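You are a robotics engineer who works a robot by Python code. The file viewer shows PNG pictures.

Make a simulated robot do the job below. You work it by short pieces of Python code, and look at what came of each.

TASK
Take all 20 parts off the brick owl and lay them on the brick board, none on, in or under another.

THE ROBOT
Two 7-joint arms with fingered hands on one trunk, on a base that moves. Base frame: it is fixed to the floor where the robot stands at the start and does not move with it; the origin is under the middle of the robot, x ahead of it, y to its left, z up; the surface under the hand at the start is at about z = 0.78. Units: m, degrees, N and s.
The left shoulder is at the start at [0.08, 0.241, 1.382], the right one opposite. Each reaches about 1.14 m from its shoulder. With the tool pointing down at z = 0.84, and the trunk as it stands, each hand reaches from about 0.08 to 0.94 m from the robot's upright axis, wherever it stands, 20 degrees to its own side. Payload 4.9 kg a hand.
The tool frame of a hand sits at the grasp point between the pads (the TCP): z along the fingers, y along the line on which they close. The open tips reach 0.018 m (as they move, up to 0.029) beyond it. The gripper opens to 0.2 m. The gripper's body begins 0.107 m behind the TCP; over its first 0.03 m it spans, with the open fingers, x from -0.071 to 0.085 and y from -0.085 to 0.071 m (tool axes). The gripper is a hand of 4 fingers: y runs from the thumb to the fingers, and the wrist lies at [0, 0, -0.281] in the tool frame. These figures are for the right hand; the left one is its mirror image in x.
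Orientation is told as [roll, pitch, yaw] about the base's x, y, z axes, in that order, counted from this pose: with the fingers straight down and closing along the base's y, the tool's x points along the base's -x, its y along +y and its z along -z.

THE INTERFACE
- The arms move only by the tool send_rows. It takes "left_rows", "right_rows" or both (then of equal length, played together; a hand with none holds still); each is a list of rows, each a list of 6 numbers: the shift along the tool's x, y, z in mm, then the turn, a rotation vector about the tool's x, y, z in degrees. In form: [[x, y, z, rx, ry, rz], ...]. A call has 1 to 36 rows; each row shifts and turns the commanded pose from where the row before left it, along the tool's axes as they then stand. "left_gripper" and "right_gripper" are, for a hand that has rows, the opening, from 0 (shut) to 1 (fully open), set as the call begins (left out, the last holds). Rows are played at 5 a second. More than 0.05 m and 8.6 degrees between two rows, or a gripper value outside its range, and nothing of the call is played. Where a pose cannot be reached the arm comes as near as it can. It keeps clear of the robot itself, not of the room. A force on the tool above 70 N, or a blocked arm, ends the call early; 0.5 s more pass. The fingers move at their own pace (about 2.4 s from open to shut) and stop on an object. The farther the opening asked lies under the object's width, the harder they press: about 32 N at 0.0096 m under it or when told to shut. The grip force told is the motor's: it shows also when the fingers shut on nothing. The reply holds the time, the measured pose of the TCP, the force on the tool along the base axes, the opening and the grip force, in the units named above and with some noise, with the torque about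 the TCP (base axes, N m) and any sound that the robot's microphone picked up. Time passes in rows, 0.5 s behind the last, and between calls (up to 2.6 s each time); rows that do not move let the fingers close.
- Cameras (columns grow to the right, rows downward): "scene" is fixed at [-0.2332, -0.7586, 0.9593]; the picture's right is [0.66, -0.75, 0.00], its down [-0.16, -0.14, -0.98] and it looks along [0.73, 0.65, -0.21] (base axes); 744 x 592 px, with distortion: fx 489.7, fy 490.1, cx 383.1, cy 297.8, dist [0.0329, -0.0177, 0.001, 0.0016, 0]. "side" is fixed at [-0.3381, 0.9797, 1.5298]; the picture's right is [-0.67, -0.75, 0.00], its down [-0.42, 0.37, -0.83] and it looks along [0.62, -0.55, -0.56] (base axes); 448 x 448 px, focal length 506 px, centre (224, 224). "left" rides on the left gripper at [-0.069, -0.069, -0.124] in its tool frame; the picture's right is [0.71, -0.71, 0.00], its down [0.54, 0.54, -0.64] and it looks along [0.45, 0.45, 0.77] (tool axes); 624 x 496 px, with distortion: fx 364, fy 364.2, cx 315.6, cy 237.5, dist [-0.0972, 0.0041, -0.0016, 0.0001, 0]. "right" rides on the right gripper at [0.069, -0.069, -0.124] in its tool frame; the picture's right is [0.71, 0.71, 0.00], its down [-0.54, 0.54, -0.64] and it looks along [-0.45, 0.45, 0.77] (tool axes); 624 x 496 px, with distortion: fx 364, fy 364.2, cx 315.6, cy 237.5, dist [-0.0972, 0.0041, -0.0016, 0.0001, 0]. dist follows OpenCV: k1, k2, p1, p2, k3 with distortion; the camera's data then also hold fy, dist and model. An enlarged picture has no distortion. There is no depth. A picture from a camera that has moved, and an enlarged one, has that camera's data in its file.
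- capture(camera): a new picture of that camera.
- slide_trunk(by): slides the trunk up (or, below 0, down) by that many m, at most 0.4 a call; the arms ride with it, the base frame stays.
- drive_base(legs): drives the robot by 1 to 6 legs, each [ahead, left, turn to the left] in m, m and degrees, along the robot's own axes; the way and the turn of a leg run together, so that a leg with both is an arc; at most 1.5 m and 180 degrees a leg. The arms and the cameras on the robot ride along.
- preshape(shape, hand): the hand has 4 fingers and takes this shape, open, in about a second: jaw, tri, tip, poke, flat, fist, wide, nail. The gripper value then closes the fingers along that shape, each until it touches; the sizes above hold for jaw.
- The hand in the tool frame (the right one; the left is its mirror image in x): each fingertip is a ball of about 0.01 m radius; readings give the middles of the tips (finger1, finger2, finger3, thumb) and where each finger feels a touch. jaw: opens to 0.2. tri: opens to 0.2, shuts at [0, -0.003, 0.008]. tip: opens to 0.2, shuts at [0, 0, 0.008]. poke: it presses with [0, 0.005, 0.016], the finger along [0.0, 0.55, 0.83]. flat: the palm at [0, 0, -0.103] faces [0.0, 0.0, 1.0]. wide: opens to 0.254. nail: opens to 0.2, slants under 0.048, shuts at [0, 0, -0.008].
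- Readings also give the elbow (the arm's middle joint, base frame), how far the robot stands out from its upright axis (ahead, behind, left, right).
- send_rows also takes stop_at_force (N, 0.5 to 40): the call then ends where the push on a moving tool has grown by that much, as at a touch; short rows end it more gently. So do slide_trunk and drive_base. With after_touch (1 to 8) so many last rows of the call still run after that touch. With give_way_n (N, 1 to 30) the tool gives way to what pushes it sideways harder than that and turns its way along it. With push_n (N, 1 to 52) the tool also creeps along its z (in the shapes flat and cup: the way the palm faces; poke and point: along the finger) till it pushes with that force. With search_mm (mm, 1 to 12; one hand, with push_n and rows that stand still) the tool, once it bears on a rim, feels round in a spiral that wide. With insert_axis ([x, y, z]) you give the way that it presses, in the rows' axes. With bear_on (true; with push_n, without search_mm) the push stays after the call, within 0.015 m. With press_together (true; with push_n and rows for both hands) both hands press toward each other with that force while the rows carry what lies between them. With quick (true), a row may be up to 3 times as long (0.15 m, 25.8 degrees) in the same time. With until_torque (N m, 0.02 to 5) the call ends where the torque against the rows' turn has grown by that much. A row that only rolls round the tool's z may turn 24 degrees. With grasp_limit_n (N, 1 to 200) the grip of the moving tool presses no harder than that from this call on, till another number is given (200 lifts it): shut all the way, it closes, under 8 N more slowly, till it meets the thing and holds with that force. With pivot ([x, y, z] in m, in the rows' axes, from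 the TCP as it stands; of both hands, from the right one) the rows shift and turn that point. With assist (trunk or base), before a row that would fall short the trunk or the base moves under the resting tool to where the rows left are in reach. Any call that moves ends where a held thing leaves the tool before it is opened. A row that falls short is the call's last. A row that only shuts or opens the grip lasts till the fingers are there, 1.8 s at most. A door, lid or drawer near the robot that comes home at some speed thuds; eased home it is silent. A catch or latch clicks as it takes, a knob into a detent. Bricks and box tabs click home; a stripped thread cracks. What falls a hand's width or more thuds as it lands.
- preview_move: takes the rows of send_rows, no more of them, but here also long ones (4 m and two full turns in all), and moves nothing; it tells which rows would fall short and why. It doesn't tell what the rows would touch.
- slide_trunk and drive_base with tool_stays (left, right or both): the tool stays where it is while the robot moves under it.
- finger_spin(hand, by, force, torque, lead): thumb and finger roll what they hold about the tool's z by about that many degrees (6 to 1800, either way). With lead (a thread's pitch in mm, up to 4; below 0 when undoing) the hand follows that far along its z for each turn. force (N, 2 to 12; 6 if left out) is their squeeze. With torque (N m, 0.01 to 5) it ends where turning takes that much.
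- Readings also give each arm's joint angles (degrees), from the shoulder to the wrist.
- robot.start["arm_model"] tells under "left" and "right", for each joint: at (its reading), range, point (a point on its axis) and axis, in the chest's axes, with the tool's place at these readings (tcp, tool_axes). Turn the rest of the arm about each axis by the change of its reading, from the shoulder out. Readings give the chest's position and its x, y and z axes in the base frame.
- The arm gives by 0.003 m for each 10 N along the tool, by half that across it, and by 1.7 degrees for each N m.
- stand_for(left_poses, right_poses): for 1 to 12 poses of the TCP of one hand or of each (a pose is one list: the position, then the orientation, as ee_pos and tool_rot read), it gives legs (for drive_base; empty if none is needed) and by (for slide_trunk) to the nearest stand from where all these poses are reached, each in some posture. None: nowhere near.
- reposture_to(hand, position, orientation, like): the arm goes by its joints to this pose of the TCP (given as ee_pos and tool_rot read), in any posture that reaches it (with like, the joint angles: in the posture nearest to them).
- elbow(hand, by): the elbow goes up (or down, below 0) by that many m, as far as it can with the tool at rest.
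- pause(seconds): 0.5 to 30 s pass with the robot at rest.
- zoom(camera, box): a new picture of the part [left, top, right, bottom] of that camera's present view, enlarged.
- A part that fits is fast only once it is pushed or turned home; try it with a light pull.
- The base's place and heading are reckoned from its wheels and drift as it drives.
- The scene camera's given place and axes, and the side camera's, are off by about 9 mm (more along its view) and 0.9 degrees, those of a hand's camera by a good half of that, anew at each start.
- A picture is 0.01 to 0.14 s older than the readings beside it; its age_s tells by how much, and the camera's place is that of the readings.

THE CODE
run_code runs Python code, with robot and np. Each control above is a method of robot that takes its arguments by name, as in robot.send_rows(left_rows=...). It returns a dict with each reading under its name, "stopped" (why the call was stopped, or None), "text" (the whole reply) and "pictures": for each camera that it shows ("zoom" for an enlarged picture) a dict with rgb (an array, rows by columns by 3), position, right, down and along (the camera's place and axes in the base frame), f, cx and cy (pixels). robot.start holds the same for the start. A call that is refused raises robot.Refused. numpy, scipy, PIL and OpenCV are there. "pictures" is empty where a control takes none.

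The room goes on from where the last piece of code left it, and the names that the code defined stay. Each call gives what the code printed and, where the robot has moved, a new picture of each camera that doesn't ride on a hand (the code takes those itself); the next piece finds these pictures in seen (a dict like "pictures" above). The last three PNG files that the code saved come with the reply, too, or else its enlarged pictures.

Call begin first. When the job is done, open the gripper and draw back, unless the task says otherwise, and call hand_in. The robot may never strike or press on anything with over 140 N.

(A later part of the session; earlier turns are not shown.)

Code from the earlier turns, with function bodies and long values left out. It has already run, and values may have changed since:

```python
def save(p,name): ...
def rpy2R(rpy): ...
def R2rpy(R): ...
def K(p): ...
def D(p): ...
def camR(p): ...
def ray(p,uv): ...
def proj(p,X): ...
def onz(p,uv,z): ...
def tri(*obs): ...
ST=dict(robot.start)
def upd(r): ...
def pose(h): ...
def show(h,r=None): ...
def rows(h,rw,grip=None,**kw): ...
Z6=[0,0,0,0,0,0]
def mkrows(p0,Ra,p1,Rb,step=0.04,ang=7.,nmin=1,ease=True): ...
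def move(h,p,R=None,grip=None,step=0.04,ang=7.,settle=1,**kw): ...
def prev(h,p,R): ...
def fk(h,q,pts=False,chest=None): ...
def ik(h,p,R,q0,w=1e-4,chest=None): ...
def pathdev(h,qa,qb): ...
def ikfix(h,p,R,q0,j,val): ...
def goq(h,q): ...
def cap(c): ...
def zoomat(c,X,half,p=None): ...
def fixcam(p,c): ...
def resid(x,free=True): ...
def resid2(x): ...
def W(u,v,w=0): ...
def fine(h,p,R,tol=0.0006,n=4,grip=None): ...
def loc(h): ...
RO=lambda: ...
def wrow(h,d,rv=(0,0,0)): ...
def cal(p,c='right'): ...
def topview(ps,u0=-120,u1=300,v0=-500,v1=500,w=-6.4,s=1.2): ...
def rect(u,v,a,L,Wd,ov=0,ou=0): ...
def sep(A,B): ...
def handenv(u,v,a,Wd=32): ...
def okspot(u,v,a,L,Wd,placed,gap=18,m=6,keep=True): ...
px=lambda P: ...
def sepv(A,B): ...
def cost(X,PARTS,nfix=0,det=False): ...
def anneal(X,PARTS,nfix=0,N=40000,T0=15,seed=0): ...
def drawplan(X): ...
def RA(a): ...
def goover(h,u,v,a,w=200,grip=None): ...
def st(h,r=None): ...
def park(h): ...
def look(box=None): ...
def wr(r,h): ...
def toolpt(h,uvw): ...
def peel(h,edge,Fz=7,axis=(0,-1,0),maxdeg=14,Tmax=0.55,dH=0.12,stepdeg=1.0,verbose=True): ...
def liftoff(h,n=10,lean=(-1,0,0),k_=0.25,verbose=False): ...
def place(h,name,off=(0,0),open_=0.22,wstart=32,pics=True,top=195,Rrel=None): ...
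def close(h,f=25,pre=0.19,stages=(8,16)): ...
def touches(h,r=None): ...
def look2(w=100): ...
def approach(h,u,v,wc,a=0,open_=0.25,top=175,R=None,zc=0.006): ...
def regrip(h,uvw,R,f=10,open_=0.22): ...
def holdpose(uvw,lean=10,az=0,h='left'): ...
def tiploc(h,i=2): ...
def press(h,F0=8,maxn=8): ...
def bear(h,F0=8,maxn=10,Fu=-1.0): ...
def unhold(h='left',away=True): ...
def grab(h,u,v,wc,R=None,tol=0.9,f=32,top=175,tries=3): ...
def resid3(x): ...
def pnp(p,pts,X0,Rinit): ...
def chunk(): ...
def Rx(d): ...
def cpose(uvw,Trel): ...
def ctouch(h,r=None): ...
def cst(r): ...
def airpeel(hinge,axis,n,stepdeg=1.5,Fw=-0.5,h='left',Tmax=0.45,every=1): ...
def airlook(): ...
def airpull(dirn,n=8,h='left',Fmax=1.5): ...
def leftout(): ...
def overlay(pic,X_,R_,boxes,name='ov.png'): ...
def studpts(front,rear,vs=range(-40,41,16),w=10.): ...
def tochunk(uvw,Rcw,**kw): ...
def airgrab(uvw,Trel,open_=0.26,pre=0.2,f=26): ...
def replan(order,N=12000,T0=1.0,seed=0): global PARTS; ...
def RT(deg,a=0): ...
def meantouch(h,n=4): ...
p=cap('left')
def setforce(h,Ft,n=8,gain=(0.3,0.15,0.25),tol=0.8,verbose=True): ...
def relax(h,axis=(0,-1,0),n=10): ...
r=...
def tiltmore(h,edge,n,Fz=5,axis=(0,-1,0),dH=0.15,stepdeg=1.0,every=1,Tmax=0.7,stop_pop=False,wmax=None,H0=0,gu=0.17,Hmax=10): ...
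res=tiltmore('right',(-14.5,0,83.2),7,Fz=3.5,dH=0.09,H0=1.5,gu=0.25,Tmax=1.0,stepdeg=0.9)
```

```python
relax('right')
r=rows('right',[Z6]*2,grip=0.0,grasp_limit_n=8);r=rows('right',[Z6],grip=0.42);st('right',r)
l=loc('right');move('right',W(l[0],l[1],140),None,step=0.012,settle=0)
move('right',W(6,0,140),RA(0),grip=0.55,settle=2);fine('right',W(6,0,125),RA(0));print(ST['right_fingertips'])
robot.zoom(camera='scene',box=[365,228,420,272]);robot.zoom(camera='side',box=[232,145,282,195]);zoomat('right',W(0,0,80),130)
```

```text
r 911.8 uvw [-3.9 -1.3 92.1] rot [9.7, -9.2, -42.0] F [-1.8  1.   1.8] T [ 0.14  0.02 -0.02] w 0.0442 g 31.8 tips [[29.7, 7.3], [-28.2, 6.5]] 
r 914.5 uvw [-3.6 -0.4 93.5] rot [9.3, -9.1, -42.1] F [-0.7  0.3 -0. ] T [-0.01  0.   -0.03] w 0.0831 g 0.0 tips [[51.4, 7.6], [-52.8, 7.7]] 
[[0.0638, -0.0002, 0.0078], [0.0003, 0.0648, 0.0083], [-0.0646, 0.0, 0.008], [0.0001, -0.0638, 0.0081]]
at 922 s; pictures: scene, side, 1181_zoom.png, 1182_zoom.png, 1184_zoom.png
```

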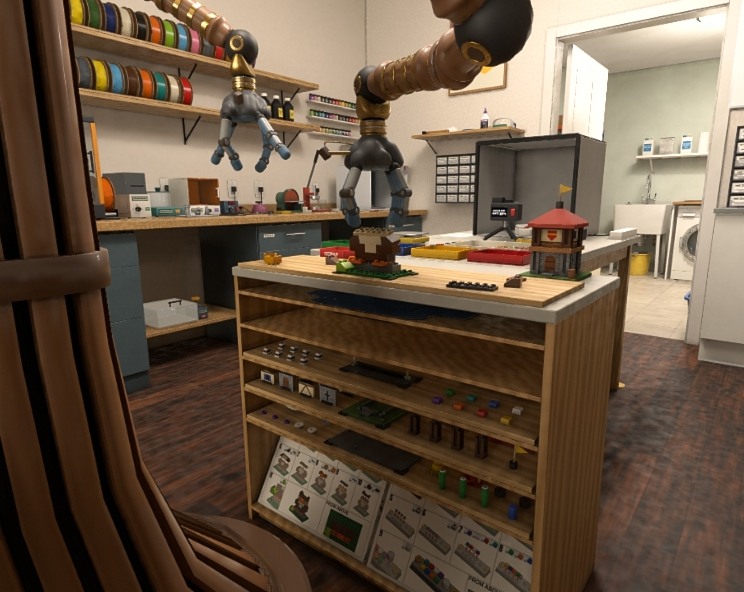

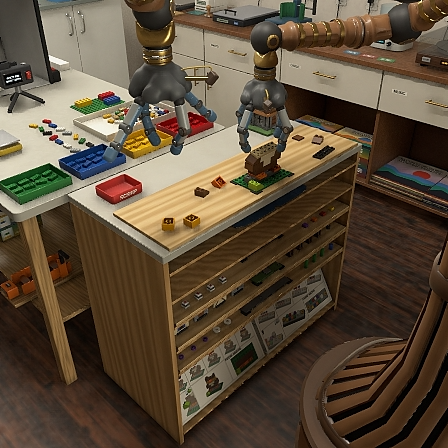

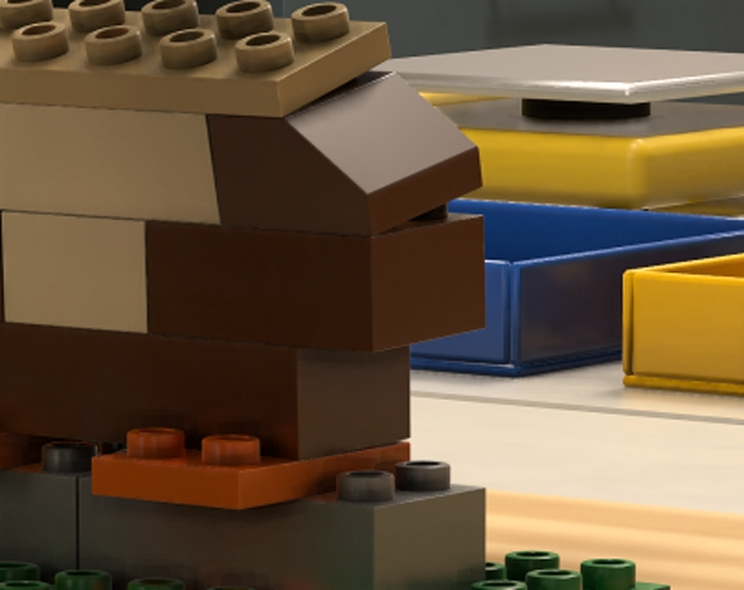

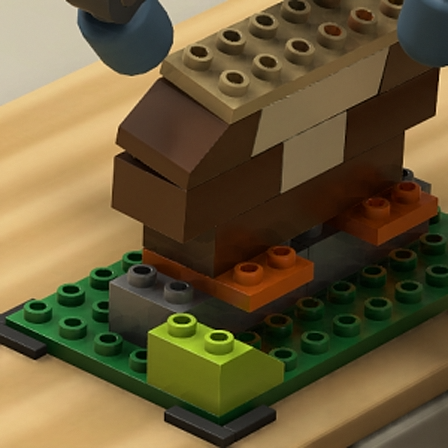

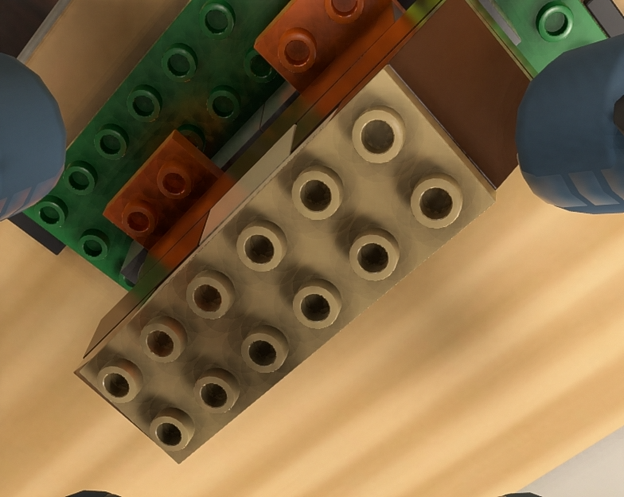

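```python
import inspect
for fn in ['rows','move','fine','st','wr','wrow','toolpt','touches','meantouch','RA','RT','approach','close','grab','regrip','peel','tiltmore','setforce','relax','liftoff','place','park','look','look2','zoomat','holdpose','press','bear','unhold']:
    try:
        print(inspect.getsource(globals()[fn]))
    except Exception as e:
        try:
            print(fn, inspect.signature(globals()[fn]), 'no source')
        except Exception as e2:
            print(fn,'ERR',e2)
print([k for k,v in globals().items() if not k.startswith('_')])
```

```text
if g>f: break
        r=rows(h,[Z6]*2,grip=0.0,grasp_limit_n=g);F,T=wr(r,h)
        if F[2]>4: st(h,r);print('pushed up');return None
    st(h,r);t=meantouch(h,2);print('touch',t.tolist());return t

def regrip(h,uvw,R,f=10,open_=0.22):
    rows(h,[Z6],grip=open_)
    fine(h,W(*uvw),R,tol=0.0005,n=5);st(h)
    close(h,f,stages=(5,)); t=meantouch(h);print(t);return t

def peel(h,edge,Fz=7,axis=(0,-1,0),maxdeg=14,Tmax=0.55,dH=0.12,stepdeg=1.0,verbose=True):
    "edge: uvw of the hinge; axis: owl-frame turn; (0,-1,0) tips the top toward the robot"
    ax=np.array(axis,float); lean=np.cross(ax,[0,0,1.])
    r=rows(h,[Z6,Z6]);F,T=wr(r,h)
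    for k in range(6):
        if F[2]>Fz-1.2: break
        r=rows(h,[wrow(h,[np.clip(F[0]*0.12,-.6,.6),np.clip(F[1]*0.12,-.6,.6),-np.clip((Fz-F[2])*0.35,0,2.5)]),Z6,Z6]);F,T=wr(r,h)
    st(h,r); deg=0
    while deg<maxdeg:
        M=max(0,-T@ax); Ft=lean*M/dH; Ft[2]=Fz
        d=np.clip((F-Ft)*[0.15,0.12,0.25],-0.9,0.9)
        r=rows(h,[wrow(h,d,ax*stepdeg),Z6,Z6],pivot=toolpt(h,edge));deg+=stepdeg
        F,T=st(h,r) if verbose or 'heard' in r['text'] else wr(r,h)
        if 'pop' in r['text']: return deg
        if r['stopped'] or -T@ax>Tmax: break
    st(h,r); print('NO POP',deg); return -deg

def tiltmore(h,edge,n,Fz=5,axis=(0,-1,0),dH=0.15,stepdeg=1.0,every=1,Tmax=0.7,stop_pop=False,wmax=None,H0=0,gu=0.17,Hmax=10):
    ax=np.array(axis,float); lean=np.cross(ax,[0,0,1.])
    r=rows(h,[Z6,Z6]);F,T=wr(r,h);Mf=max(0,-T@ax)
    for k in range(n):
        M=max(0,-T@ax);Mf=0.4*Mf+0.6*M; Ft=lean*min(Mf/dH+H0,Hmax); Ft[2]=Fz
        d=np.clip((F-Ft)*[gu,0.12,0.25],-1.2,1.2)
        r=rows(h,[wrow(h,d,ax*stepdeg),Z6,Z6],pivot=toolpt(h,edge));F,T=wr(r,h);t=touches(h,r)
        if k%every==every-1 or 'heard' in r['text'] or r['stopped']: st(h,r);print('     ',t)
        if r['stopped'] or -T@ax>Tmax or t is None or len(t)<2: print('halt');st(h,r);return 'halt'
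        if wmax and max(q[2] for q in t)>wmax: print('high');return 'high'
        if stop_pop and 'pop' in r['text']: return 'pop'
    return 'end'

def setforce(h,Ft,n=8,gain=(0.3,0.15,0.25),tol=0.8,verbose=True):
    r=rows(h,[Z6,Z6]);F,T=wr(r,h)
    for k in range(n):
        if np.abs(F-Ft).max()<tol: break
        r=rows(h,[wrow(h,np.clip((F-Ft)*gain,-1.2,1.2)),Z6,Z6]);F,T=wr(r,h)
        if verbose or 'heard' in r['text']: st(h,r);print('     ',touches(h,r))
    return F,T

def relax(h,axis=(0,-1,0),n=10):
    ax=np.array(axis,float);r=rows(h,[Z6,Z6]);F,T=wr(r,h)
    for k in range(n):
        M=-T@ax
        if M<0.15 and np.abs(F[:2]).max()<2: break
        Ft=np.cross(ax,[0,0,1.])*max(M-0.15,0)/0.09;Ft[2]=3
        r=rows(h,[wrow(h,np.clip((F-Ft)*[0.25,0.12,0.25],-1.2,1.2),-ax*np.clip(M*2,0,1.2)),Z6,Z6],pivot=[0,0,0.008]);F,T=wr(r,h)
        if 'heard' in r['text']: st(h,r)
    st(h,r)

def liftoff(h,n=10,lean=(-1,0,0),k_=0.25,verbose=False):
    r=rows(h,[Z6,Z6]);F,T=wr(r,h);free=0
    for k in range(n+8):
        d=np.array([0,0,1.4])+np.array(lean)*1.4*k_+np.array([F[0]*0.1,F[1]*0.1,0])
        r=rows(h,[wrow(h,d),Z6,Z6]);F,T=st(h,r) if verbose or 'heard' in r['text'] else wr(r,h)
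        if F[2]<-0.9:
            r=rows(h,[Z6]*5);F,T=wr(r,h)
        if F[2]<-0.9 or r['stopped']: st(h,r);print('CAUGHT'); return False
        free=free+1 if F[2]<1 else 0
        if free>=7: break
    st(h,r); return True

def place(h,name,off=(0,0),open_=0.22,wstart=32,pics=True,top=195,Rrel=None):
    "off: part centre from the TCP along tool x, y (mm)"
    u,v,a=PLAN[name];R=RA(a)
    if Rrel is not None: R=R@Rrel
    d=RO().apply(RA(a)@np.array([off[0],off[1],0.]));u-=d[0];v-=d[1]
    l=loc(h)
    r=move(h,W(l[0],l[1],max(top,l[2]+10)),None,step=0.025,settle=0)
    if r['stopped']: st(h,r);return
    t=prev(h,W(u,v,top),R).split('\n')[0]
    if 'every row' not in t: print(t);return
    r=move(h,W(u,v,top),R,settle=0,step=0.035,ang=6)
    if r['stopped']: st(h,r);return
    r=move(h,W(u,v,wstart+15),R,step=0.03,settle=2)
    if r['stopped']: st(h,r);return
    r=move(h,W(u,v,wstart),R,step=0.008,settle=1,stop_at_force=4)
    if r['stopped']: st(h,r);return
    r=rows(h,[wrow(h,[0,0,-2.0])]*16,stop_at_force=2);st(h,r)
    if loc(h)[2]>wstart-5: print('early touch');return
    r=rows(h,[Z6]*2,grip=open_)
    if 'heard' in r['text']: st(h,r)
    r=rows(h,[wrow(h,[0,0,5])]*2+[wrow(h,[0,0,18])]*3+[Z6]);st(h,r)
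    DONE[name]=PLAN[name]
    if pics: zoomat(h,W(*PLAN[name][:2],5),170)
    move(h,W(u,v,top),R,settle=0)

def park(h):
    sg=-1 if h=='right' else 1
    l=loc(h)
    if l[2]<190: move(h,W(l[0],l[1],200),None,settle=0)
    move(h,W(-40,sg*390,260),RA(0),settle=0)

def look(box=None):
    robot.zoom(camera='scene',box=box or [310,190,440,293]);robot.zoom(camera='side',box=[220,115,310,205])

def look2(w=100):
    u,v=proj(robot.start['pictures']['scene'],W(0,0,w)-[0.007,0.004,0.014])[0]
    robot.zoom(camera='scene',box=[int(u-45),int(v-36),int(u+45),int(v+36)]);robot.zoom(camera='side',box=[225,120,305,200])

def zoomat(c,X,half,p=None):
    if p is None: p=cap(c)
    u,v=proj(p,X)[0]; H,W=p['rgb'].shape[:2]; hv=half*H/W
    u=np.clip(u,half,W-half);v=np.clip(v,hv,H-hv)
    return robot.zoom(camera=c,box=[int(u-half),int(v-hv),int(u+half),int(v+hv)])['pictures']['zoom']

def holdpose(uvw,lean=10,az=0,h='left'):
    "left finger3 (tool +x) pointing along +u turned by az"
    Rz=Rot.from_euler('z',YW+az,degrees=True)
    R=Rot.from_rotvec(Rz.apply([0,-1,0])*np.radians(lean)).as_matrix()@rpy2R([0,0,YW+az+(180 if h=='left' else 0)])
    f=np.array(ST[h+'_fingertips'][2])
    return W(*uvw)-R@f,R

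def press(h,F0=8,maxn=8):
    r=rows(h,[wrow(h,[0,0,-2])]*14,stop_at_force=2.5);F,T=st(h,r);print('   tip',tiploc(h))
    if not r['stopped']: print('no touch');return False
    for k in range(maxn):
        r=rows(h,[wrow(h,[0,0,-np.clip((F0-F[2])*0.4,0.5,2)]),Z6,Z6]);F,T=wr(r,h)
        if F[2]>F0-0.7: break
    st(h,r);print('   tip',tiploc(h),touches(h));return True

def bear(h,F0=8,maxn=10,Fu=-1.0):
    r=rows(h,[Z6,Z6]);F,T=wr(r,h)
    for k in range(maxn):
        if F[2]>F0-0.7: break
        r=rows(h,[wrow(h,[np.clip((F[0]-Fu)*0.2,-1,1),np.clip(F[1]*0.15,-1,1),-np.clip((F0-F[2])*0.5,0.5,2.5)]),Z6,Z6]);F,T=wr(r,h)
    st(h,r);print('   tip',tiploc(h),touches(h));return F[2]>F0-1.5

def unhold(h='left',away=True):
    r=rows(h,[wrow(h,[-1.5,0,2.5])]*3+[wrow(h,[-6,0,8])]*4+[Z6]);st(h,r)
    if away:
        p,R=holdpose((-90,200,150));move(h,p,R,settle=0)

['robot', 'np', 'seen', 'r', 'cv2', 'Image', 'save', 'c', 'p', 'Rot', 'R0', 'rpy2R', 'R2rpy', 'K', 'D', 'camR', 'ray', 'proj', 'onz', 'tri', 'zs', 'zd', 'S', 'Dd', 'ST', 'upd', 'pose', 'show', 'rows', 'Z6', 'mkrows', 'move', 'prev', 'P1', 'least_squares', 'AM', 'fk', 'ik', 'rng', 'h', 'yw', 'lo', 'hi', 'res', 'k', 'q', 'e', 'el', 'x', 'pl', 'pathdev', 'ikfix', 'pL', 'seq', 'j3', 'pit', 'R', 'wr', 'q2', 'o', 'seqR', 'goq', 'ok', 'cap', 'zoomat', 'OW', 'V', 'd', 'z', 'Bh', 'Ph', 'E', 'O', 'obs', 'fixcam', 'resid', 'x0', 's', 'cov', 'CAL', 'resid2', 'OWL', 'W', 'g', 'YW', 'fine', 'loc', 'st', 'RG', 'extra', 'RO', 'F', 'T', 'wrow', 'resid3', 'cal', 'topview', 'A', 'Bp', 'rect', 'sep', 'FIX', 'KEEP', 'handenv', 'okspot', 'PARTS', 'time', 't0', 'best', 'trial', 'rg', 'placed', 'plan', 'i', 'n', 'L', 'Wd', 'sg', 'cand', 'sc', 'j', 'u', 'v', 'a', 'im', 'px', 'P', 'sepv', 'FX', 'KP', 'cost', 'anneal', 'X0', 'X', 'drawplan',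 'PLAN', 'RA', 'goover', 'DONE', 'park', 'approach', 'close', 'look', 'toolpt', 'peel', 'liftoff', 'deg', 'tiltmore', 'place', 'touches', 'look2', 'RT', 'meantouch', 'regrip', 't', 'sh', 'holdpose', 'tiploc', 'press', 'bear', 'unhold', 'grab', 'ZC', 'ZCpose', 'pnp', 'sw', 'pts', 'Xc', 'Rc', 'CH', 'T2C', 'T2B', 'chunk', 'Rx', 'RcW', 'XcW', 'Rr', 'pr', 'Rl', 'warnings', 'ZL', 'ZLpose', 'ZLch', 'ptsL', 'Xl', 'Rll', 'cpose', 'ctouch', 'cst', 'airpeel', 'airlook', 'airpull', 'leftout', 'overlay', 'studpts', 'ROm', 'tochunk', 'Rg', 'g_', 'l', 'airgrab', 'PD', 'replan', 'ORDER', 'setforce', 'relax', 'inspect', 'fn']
at 922 s; pictures: none, as the robot has not moved
```

```python
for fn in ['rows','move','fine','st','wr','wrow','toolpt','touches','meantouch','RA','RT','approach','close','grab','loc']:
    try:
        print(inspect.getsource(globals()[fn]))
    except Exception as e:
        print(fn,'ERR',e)
robot.zoom('scene',[355,218,430,280]);robot.zoom('side',[228,140,288,200])
p=cap('right');save(p,'r.png') if False else None
print(loc('right'))
```

```text
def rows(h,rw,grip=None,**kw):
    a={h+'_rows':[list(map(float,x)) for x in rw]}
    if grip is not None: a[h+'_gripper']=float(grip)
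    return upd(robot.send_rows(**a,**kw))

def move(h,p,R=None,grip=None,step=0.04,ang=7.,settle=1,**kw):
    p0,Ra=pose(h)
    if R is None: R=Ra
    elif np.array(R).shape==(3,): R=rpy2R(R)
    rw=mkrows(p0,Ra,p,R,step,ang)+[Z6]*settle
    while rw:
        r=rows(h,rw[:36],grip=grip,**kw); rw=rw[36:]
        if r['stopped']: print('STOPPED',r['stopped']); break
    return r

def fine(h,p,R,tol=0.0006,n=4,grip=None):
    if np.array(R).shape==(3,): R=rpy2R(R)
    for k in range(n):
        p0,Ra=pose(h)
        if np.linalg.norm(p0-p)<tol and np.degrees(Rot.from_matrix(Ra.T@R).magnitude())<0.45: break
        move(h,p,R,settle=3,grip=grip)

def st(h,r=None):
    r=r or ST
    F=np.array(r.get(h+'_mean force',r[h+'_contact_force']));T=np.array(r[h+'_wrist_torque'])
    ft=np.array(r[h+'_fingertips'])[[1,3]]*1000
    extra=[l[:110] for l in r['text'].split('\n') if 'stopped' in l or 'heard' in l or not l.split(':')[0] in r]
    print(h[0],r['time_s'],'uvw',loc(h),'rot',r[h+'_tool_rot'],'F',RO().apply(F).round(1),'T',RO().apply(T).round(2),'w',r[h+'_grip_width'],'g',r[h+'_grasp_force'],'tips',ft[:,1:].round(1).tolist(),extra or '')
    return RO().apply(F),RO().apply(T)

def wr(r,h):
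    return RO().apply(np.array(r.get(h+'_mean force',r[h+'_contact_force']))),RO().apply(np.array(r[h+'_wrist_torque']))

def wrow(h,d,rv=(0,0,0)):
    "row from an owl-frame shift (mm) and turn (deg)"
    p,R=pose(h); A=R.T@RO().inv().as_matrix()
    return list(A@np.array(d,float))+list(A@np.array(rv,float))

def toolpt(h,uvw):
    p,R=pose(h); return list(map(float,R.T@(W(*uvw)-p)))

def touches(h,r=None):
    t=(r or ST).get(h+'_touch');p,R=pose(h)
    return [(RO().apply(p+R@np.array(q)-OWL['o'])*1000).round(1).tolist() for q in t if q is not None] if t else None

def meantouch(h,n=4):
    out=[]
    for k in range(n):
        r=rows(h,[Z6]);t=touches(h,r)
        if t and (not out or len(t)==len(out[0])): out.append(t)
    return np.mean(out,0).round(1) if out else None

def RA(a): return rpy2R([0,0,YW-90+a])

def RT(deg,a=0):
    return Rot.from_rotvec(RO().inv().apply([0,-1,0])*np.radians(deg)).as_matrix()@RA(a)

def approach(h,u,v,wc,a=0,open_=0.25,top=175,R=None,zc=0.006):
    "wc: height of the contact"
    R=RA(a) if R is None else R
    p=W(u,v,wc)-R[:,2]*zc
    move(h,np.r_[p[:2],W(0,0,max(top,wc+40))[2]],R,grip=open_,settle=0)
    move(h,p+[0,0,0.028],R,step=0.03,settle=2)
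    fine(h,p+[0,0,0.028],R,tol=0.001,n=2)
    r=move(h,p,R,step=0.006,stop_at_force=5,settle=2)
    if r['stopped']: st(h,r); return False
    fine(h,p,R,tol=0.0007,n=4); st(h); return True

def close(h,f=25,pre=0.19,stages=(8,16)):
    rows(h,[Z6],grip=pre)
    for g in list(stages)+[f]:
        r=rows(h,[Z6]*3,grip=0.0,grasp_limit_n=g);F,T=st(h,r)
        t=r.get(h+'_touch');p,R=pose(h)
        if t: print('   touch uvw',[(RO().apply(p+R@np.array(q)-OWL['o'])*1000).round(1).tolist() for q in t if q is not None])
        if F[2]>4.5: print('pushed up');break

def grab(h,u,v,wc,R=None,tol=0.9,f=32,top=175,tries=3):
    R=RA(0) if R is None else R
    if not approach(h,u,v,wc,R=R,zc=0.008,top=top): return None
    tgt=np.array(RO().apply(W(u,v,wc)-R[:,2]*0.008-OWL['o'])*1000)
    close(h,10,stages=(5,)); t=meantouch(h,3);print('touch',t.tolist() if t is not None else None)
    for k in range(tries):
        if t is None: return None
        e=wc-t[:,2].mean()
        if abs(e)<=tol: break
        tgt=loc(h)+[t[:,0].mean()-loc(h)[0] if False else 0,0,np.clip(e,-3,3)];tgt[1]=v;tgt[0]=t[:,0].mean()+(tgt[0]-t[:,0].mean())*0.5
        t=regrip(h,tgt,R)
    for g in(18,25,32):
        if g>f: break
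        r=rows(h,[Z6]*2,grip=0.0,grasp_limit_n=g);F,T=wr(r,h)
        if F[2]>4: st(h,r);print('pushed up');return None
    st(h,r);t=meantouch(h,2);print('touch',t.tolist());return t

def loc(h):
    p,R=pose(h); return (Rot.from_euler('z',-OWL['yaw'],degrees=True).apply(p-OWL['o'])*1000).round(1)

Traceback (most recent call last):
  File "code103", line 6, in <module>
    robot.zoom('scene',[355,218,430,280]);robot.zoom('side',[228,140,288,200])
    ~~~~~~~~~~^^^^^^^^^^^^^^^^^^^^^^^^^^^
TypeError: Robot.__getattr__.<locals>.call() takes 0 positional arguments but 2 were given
at 922 s; pictures: none, as the robot has not moved
```

```python
robot.zoom(camera='scene',box=[345,208,435,280]);robot.zoom(camera='side',box=[228,140,288,200])
zoomat('right',W(0,0,80),200)
print(loc('right'))
```

```text
[  6.1   0.5 124.8]
at 922 s; pictures: 1186_zoom.png, 1187_zoom.png, 1189_zoom.png
```

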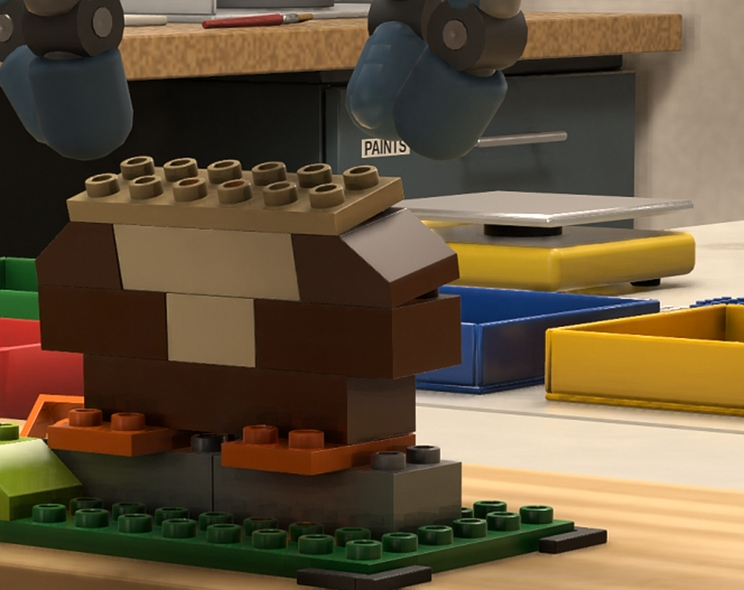

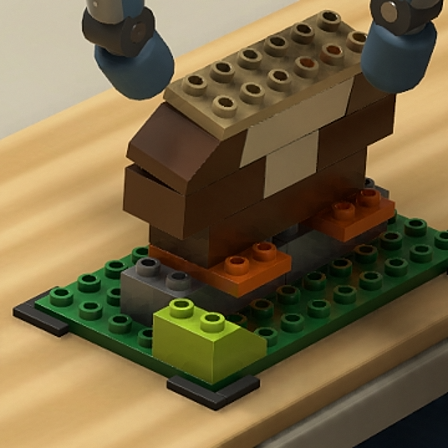

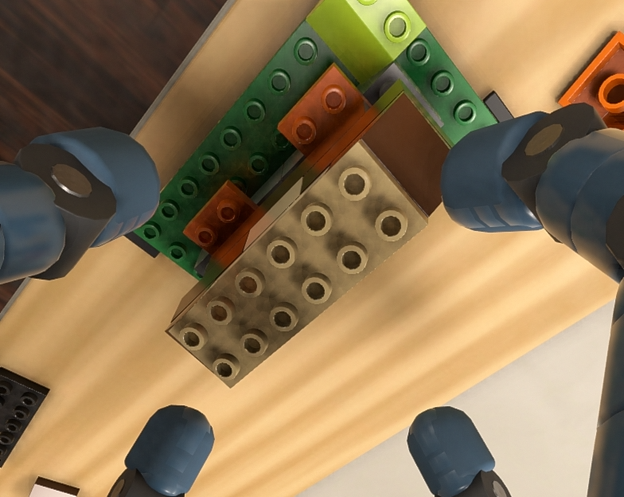

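```python
h='right'
r=move(h,W(6,0,100),RA(0),step=0.008,settle=2,stop_at_force=4);st(h,r)
fine(h,W(6,0,100),RA(0));st(h)
print(np.array(ST['right_fingertips'])*1000)
r=rows(h,[wrow(h,[0,0,-1.5])]*12,stop_at_force=3);st(h,r);print(touches(h,r))
robot.zoom(camera='scene',box=[345,208,435,280]);robot.zoom(camera='side',box=[228,140,288,200])
```

```text
r 924.1 uvw [  5.   -0.  100.5] rot [-0.1, 0.1, -86.6] F [0.2 0.1 0.2] T [-0.03  0.    0.04] w 0.109 g 0.0 tips [[64.8, 8.3], [-63.8, 8.1]] 
r 927.7 uvw [  5.1   1.1 100.2] rot [-0.1, -0.3, -86.1] F [0.  0.2 0.2] T [-0.01  0.03  0.01] w 0.109 g 0.1 tips [[64.8, 8.3], [-63.8, 8.1]] 
[[ 63.8  -0.2   7.8]
 [  0.3  64.8   8.3]
 [-64.6   0.    8. ]
 [  0.1 -63.8   8.1]]
r 929.5 uvw [ 4.9  0.3 94.8] rot [-0.2, -0.5, -86.1] F [ 0.2 -0.9  1.6] T [-0.12 -0.   -0.03] w 0.1097 g 0.0 tips [[64.8, 8.3], [-63.8, 8.1]] ['stopped in row 7 (right hand): the force on the tool changed by as much as was asked; the commanded pose now l']
[[7.9, -61.3, 80.5]]
at 930 s; pictures: scene, side, 1196_zoom.png, 1197_zoom.png
```

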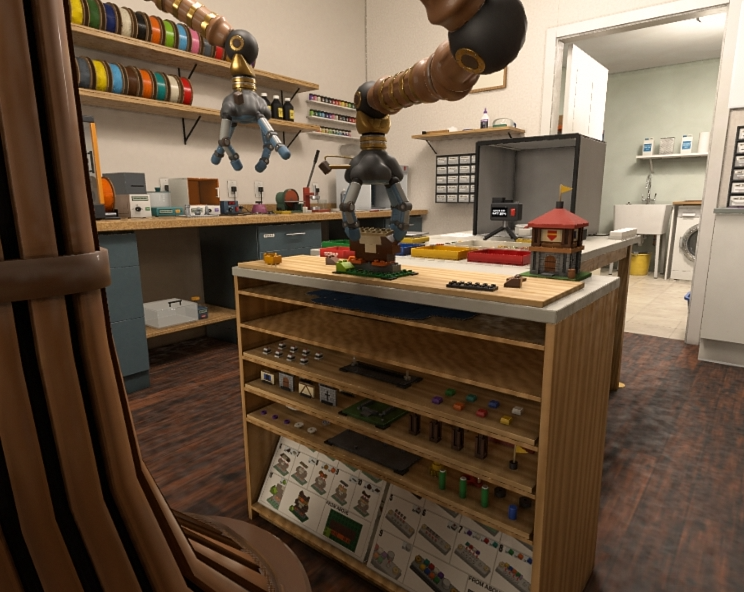

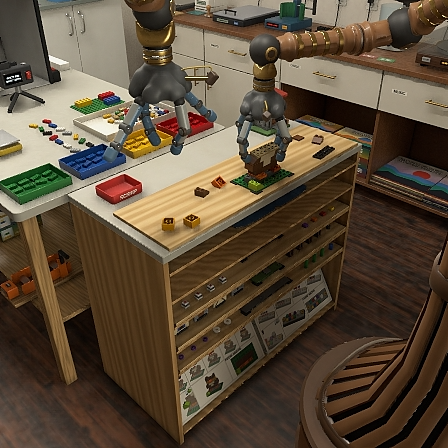

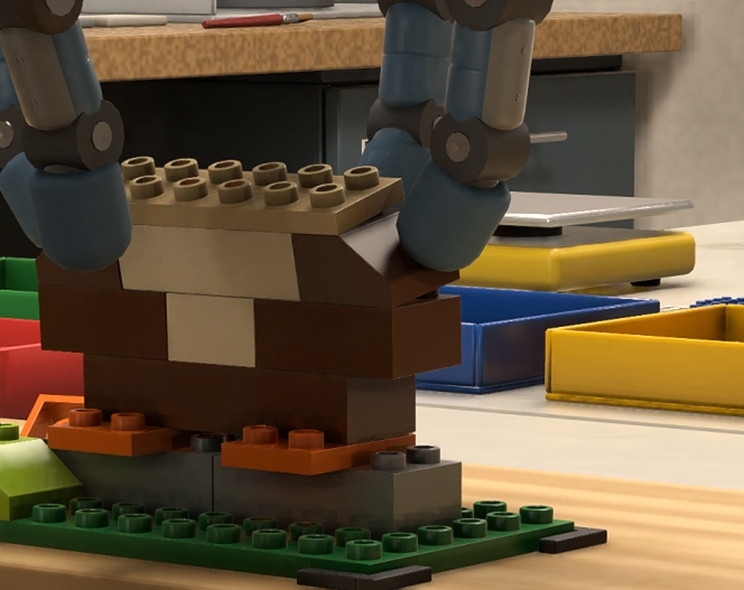

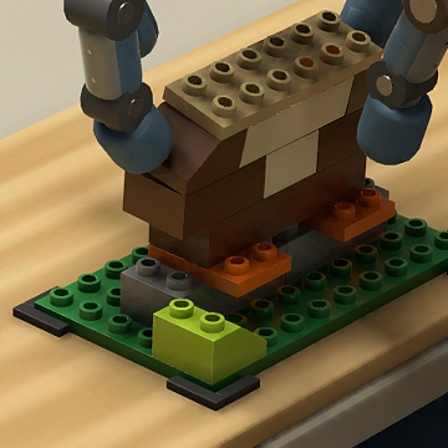

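```python
r=rows(h,[Z6,Z6]);F,T=wr(r,h)
for k in range(12):
    d=[np.clip(F[0]*0.1,-.6,.6),np.clip(F[1]*0.3,-1,1),-1.2]
    r=rows(h,[wrow(h,d),Z6,Z6]);F,T=st(h,r);print('    ',touches(h,r),np.round(np.array(r['right_fingertips'])[[0,2]]*1000,1).tolist())
    if F[2]>14 or r['stopped']: break
robot.zoom(camera='scene',box=[345,208,435,280]);robot.zoom(camera='side',box=[228,140,288,200])
```

```text
r 930.8 uvw [ 4.2 -0.6 92.7] rot [-0.2, -0.5, -86.1] F [-0.3 -2.1  2.7] T [-0.13 -0.03 -0.05] w 0.1097 g 0.1 tips [[64.8, 8.3], [-65.4, 8.1]] 
     [[5.1, 58.8, 77.2], [6.1, -62.6, 76.7]] [[65.1, 0.8, 8.3], [-65.1, 0.1, 8.5]]
r 931.5 uvw [ 4.4 -0.6 92.7] rot [-0.2, -0.5, -86.1] F [-0.3 -2.2  4.8] T [-0.09 -0.01  0.02] w 0.1096 g 0.0 tips [[64.8, 8.3], [-65.4, 8.1]] 
     [[4.9, 59.1, 77.0], [6.5, -61.5, 77.8]] [[64.7, -0.9, 9.1], [-65.1, 0.1, 8.5]]
r 932.6 uvw [ 5.6 -0.1 92.6] rot [-0.2, -0.5, -86.1] F [-0.9 -2.1  7.1] T [-0.27  0.04  0.  ] w 0.11 g 0.1 tips [[64.8, 8.3], [-65.4, 8.1]] 
     [[7.0, 60.2, 77.9], [7.3, -60.9, 78.4]] [[65.2, 0.7, 8.4], [-65.1, 0.1, 8.5]]
r 933.7 uvw [ 5.2 -0.5 92.6] rot [-0.1, -0.6, -86.1] F [-1.  -1.4  9.3] T [-0.14 -0.01  0.  ] w 0.1094 g 0.0 tips [[64.8, 8.3], [-65.4, 8.1]] 
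     [[5.8, 60.9, 77.7], [5.6, -60.5, 77.9]] [[65.2, 0.7, 8.4], [-64.3, -0.2, 8.2]]
r 934.8 uvw [ 5.3  0.3 91.6] rot [-0.1, -0.4, -86.1] F [ 0.1 -0.5 10.9] T [-0.1  -0.   -0.03] w 0.1096 g 0.2 tips [[64.8, 8.3], [-65.4, 8.1]] 
     [[6.8, 60.4, 77.2], [5.9, -60.4, 77.9]] [[65.2, 0.7, 8.4], [-65.7, 0.3, 8.4]]
r 935.7 uvw [ 5.4  0.1 91.4] rot [-0.2, -0.5, -86.3] F [ 0.5  0.1 11.2] T [-0.11 -0.01 -0.02] w 0.1099 g 0.1 tips [[64.8, 8.3], [-65.4, 8.1]] 
     [[6.3, 60.0, 76.7], [6.1, -60.1, 79.2]] [[65.2, 0.7, 8.4], [-65.7, 0.3, 8.4]]
r 936.6 uvw [ 6.  -0.5 92.5] rot [0.0, -0.3, -86.2] F [ 0.2  0.6 13.7] T [-0.12 -0.01 -0.03] w 0.1097 g 0.1 tips [[64.8, 8.3], [-65.4, 8.1]] ['heard: click']
     [[7.3, 60.2, 78.1], [7.6, -60.8, 79.9]] [[65.2, 0.7, 8.4], [-65.7, 0.3, 8.4]]
r 937.4 uvw [ 5.9 -0.2 92.2] rot [0.0, -0.4, -86.3] F [ 0.3  0.7 15.5] T [-0.17 -0.02 -0.05] w 0.1096 g 0.2 tips [[64.8, 8.3], [-65.4, 8.1]] 
     [[6.9, 59.6, 78.1], [7.6, -61.5, 78.7]] [[65.2, 0.7, 8.4], [-65.7, 0.3, 8.4]]
at 937 s; pictures: scene, side, 1208_zoom.png, 1209_zoom.png
```

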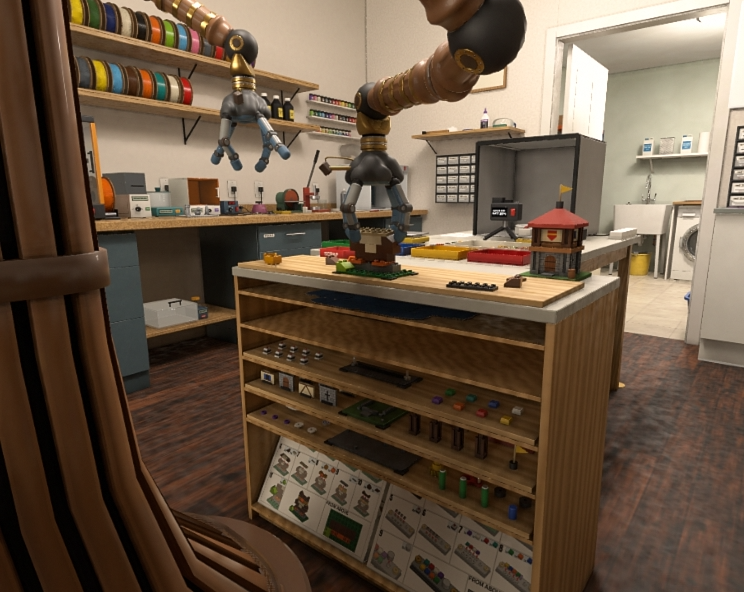

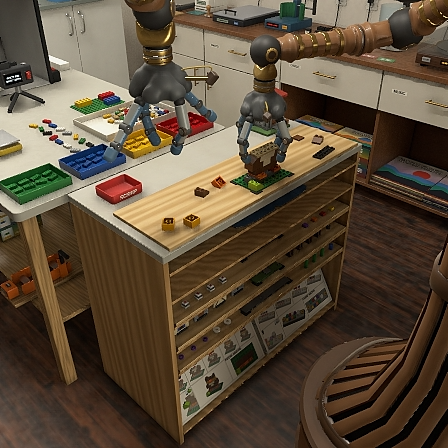

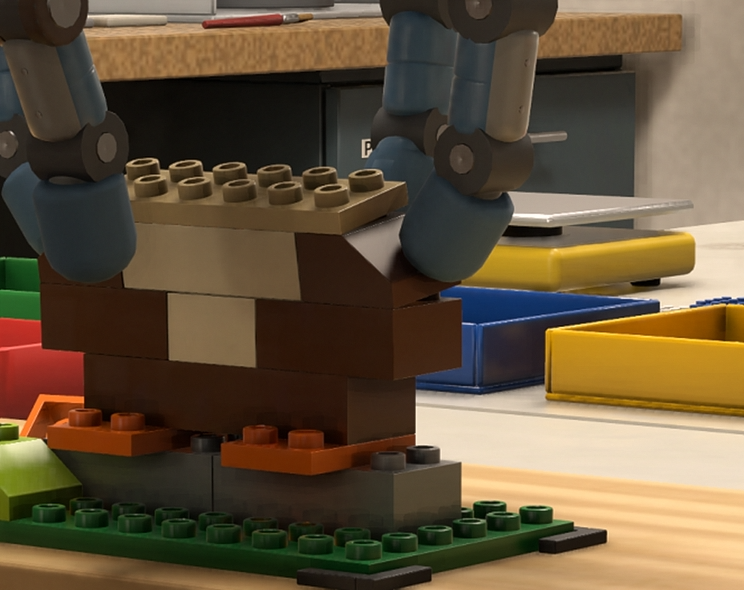

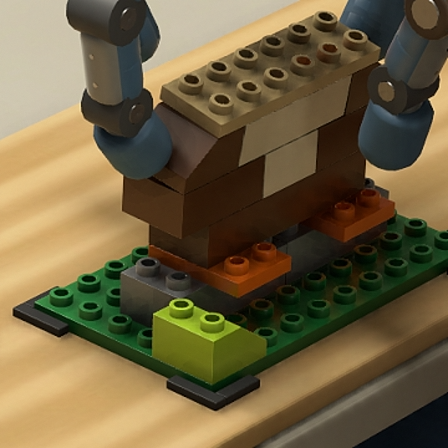

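```python
for k in range(14):
    d=[np.clip((F[0]+2)*0.12,-.6,.6),np.clip(F[1]*0.15,-1,1),-1.2]
    r=rows(h,[wrow(h,d),Z6,Z6]);F,T=st(h,r);print('    ',touches(h,r),np.round(np.array(r['right_fingertips'])[[0,2]]*1000,1).tolist())
    if F[2]>34 or r['stopped']: break
robot.zoom(camera='scene',box=[345,208,435,280]);robot.zoom(camera='side',box=[228,140,288,200])
```

```text
r 938.5 uvw [ 6.4 -0.9 90.9] rot [0.0, -0.6, -86.2] F [ 0.2  0.3 17.4] T [-0.11 -0.03 -0.03] w 0.11 g 0.1 tips [[64.8, 8.3], [-65.4, 8.1]] 
     [[7.2, 60.1, 76.8], [7.6, -61.6, 78.6]] [[64.4, 0.3, 6.5], [-65.7, 0.3, 8.4]]
r 939.4 uvw [ 6.7 -0.8 90.9] rot [0.0, -0.4, -86.1] F [ 0.2  0.1 20.6] T [-0.14  0.01 -0.02] w 0.1096 g 0.0 tips [[64.8, 8.3], [-65.4, 8.1]] ['heard: click']
     [[8.1, 58.7, 76.2], [7.6, -61.8, 78.1]] [[64.5, 0.1, 8.0], [-66.2, 0.0, 8.3]]
r 940.2 uvw [ 7.6 -0.1 90.3] rot [0.0, -0.4, -86.1] F [ 0.1 -0.6 22.5] T [-0.18  0.03  0.01] w 0.1096 g 0.1 tips [[64.8, 8.3], [-65.4, 8.1]] ['heard: click, click']
     [[8.9, 59.3, 75.5], [8.1, -61.1, 77.9]] [[64.5, 0.1, 8.0], [-66.2, 0.0, 8.3]]
r 941.2 uvw [ 7.8 -0.5 90.1] rot [0.0, -0.6, -86.1] F [-0.  -0.2 23.5] T [-0.24  0.03  0.01] w 0.1096 g 0.0 tips [[64.8, 8.3], [-65.4, 8.1]] 
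     [[7.8, 59.8, 76.7], [7.6, -61.8, 77.1]] [[64.5, 0.1, 8.0], [-65.0, -0.3, 7.9]]
r 942.0 uvw [ 7.1  0.1 89.1] rot [0.1, -0.5, -86.2] F [-0.2 -0.2 25.9] T [-0.04 -0.02 -0.03] w 0.1099 g 0.1 tips [[64.8, 8.3], [-65.4, 8.1]] 
     [[8.1, 60.4, 75.7], [7.1, -60.0, 76.4]] [[66.0, 0.2, 8.4], [-65.0, -0.3, 7.9]]
r 942.7 uvw [ 7.6 -0.1 88.9] rot [0.1, -0.3, -86.4] F [-0.5 -0.2 27.5] T [-0.07 -0.01 -0.07] w 0.1099 g 0.1 tips [[64.8, 8.3], [-65.4, 8.1]] 
     [[7.8, 61.1, 75.2], [7.6, -61.3, 76.1]] [[64.8, -0.6, 8.8], [-65.0, -0.3, 7.9]]
r 943.7 uvw [ 9.3 -1.6 88.7] rot [0.1, -0.6, -86.2] F [-1.   0.3 28.7] T [-0.2   0.01 -0.01] w 0.1096 g 0.1 tips [[64.8, 8.3], [-65.4, 8.1]] ['heard: click']
     [[9.5, 59.7, 75.6], [8.6, -62.9, 76.2]] [[64.8, -0.6, 8.8], [-65.0, -0.3, 7.9]]
r 944.4 uvw [ 9.  -1.6 88.3] rot [-0.1, -0.4, -86.1] F [-0.6  1.2 30.1] T [-0.1   0.04 -0.03] w 0.1097 g 0.1 tips [[64.8, 8.3], [-65.4, 8.1]] 
     [[8.4, 59.3, 75.0], [9.3, -62.5, 75.9]] [[64.8, -0.6, 8.8], [-65.0, -0.3, 7.9]]
r 945.2 uvw [ 8.9  0.4 86. ] rot [-0.1, -0.4, -86.2] F [-1.7  0.3 30.2] T [-0.22  0.09  0.  ] w 0.1098 g 0.1 tips [[64.8, 8.3], [-65.4, 8.1]] 
     [[8.7, 61.9, 72.5], [8.6, -60.2, 73.1]] [[64.8, -0.6, 8.8], [-66.7, 0.2, 8.0]]
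r 945.9 uvw [ 9.3  0.6 86.1] rot [0.0, -0.7, -86.1] F [-2.1 -0.5 32.9] T [-0.44  0.09 -0.04] w 0.1094 g 0.0 tips [[64.8, 8.3], [-65.4, 8.1]] 
     [[9.4, 61.6, 71.6], [9.0, -61.5, 74.3]] [[64.8, -0.6, 8.8], [-66.7, 0.2, 8.0]]
r 946.6 uvw [ 9.   0.2 85.9] rot [0.0, -0.8, -86.1] F [-1.7 -0.  37.5] T [-0.41  0.01 -0.06] w 0.1094 g 0.0 tips [[64.8, 8.3], [-65.4, 8.1]] 
     [[9.3, 61.6, 71.9], [8.9, -61.0, 74.4]] [[64.8, -0.6, 8.8], [-66.7, 0.2, 8.0]]
at 947 s; pictures: scene, side, 1222_zoom.png, 1223_zoom.png
```

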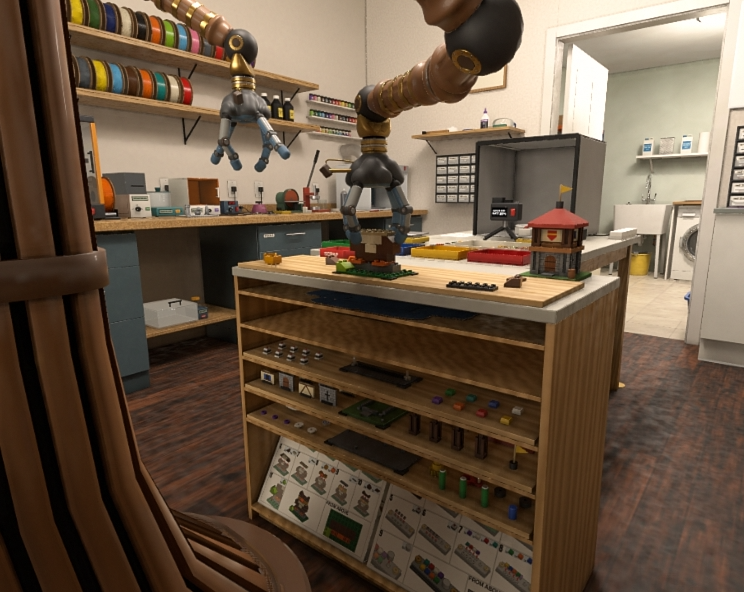

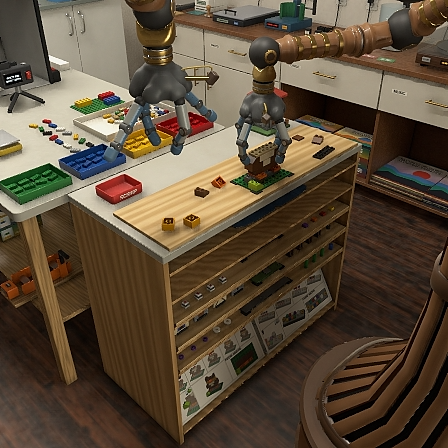

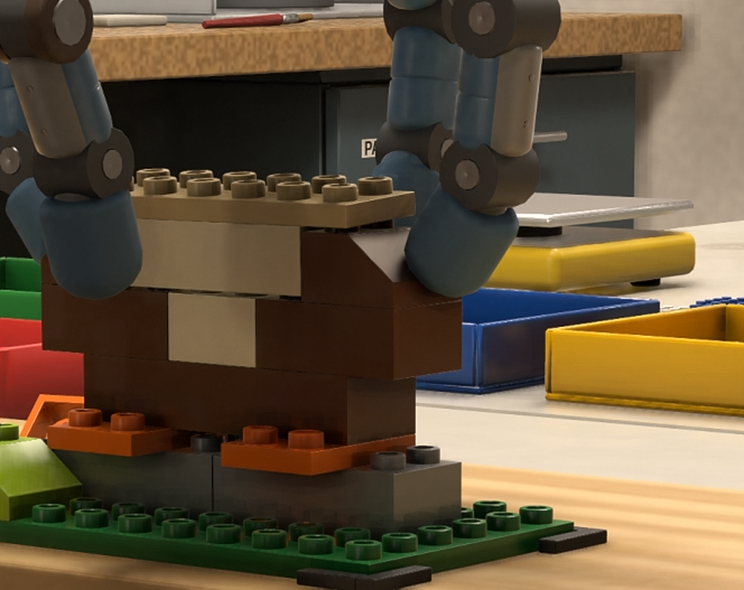

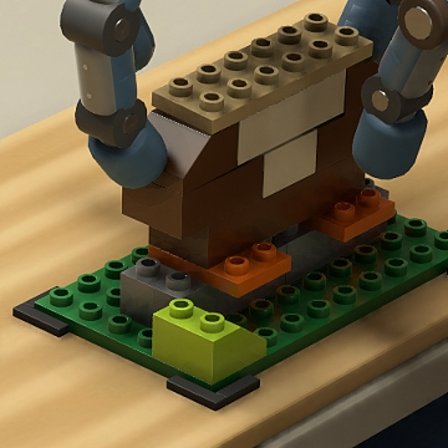

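```python
r=rows(h,[wrow(h,[0,0,3])]*6+[wrow(h,[0,0,10])]*3+[Z6]);st(h,r)
move(h,W(2,0,135),RT(0,45),grip=0.42,settle=2);st(h)
robot.zoom(camera='scene',box=[355,218,430,278]);robot.zoom(camera='side',box=[228,140,288,200])
zoomat('right',W(0,0,85),180)
print(np.round(np.array(ST['right_fingertips'])*1000,1).tolist())
```

```text
r 949.0 uvw [  6.4   0.9 120.6] rot [-0.3, -0.3, -86.2] F [ 0.2 -0.1 -0.4] T [-0.02 -0.01 -0.02] w 0.1089 g 0.1 tips [[64.8, 8.3], [-65.4, 8.1]] 
r 951.3 uvw [  2.5  -1.7 133.6] rot [0.1, -0.2, -41.1] F [-0.  -0.1 -0.1] T [ 0.01 -0.01 -0.02] w 0.0841 g 0.0 tips [[51.8, 9.0], [-51.7, 8.3]] 
[[52.4, 0.2, 8.2], [0.0, 51.8, 9.0], [-50.6, 0.0, 7.7], [0.1, -51.7, 8.3]]
at 951 s; pictures: scene, side, 1227_zoom.png, 1228_zoom.png, 1230_zoom.png
```

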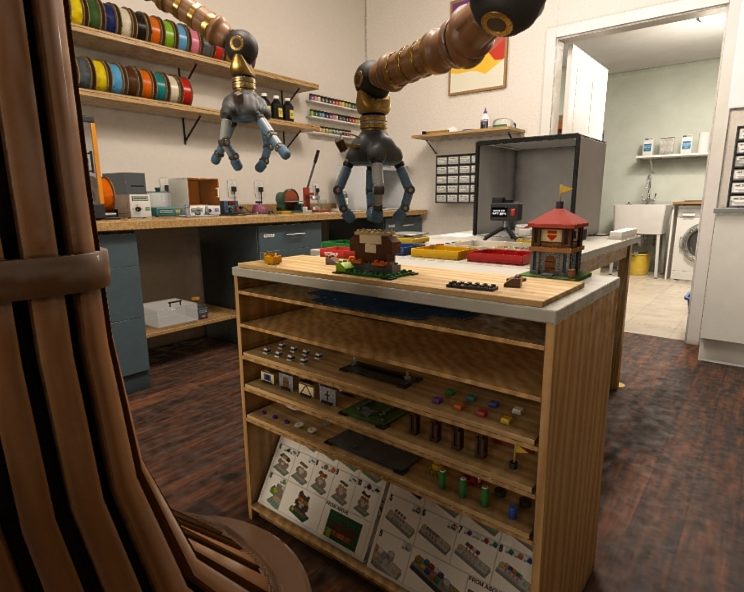

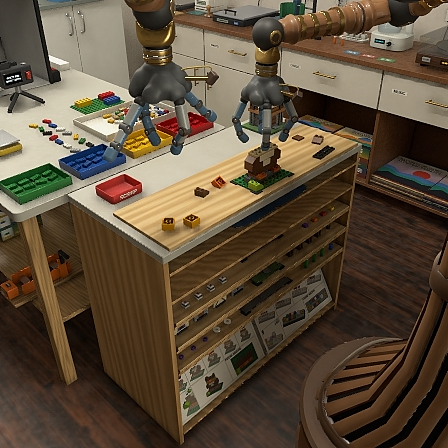

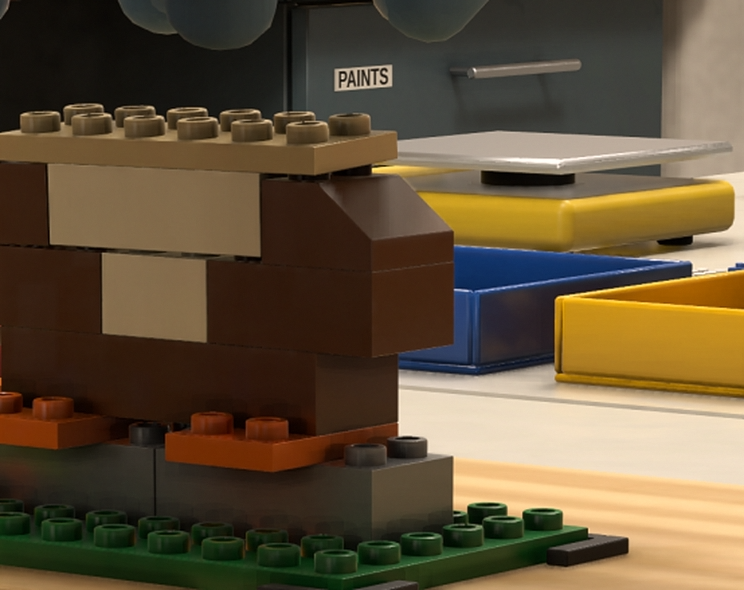

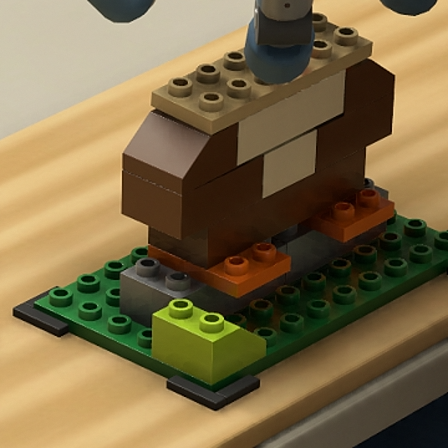

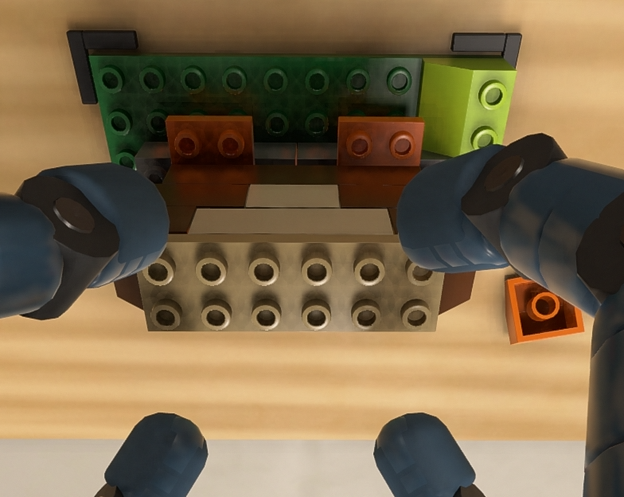

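```python
R=RT(0,45)
r=move(h,W(2,0,110),R,step=0.01,settle=2);fine(h,W(2,0,110),R)
r=move(h,W(2,0,96.3),R,step=0.005,settle=2,stop_at_force=4);fine(h,W(2,0,96.3),R,n=5);st(h)
rows(h,[Z6],grip=0.34)
for g in (5,10):
    r=rows(h,[Z6]*3,grip=0.0,grasp_limit_n=g);F,T=st(h,r);print('   ',touches(h,r))
print(meantouch(h,4))
robot.zoom(camera='scene',box=[355,218,430,278]);robot.zoom(camera='side',box=[228,140,288,200])
```

```text
r 962.5 uvw [ 3.1  0.5 96.5] rot [0.1, 0.1, -40.8] F [ 0.  -0.2  0.1] T [-0.02 -0.01 -0.02] w 0.0841 g 0.1 tips [[51.8, 9.0], [-51.7, 8.3]] 
r 965.4 uvw [ 3.2  0.1 96.4] rot [0.1, 0.2, -40.9] F [ 0.3 -0.4  0.1] T [-0.04  0.   -0.04] w 0.0464 g 5.3 tips [[32.4, 7.3], [-33.8, 8.0]] 
    [[-12.4, 21.4, 89.1], [19.7, 22.3, 88.6], [19.5, -21.2, 87.8], [-12.7, -23.2, 87.4]]
r 966.1 uvw [ 3.1  0.3 96.1] rot [0.0, 0.1, -41.0] F [ 0.4 -0.8  0.3] T [-0.05 -0.03 -0.06] w 0.047 g 10.0 tips [[32.0, 6.6], [-31.5, 7.7]] 
    [[-11.6, 21.2, 89.2], [20.0, 22.8, 88.5], [19.3, -20.5, 88.1], [-12.2, -22.8, 87.7]]
[[-12.3  21.2  89.2]
 [ 19.4  20.9  88.2]
 [ 19.2 -20.2  88.1]
 [-12.4 -22.5  88.4]]
at 968 s; pictures: scene, side, 1250_zoom.png, 1251_zoom.png
```

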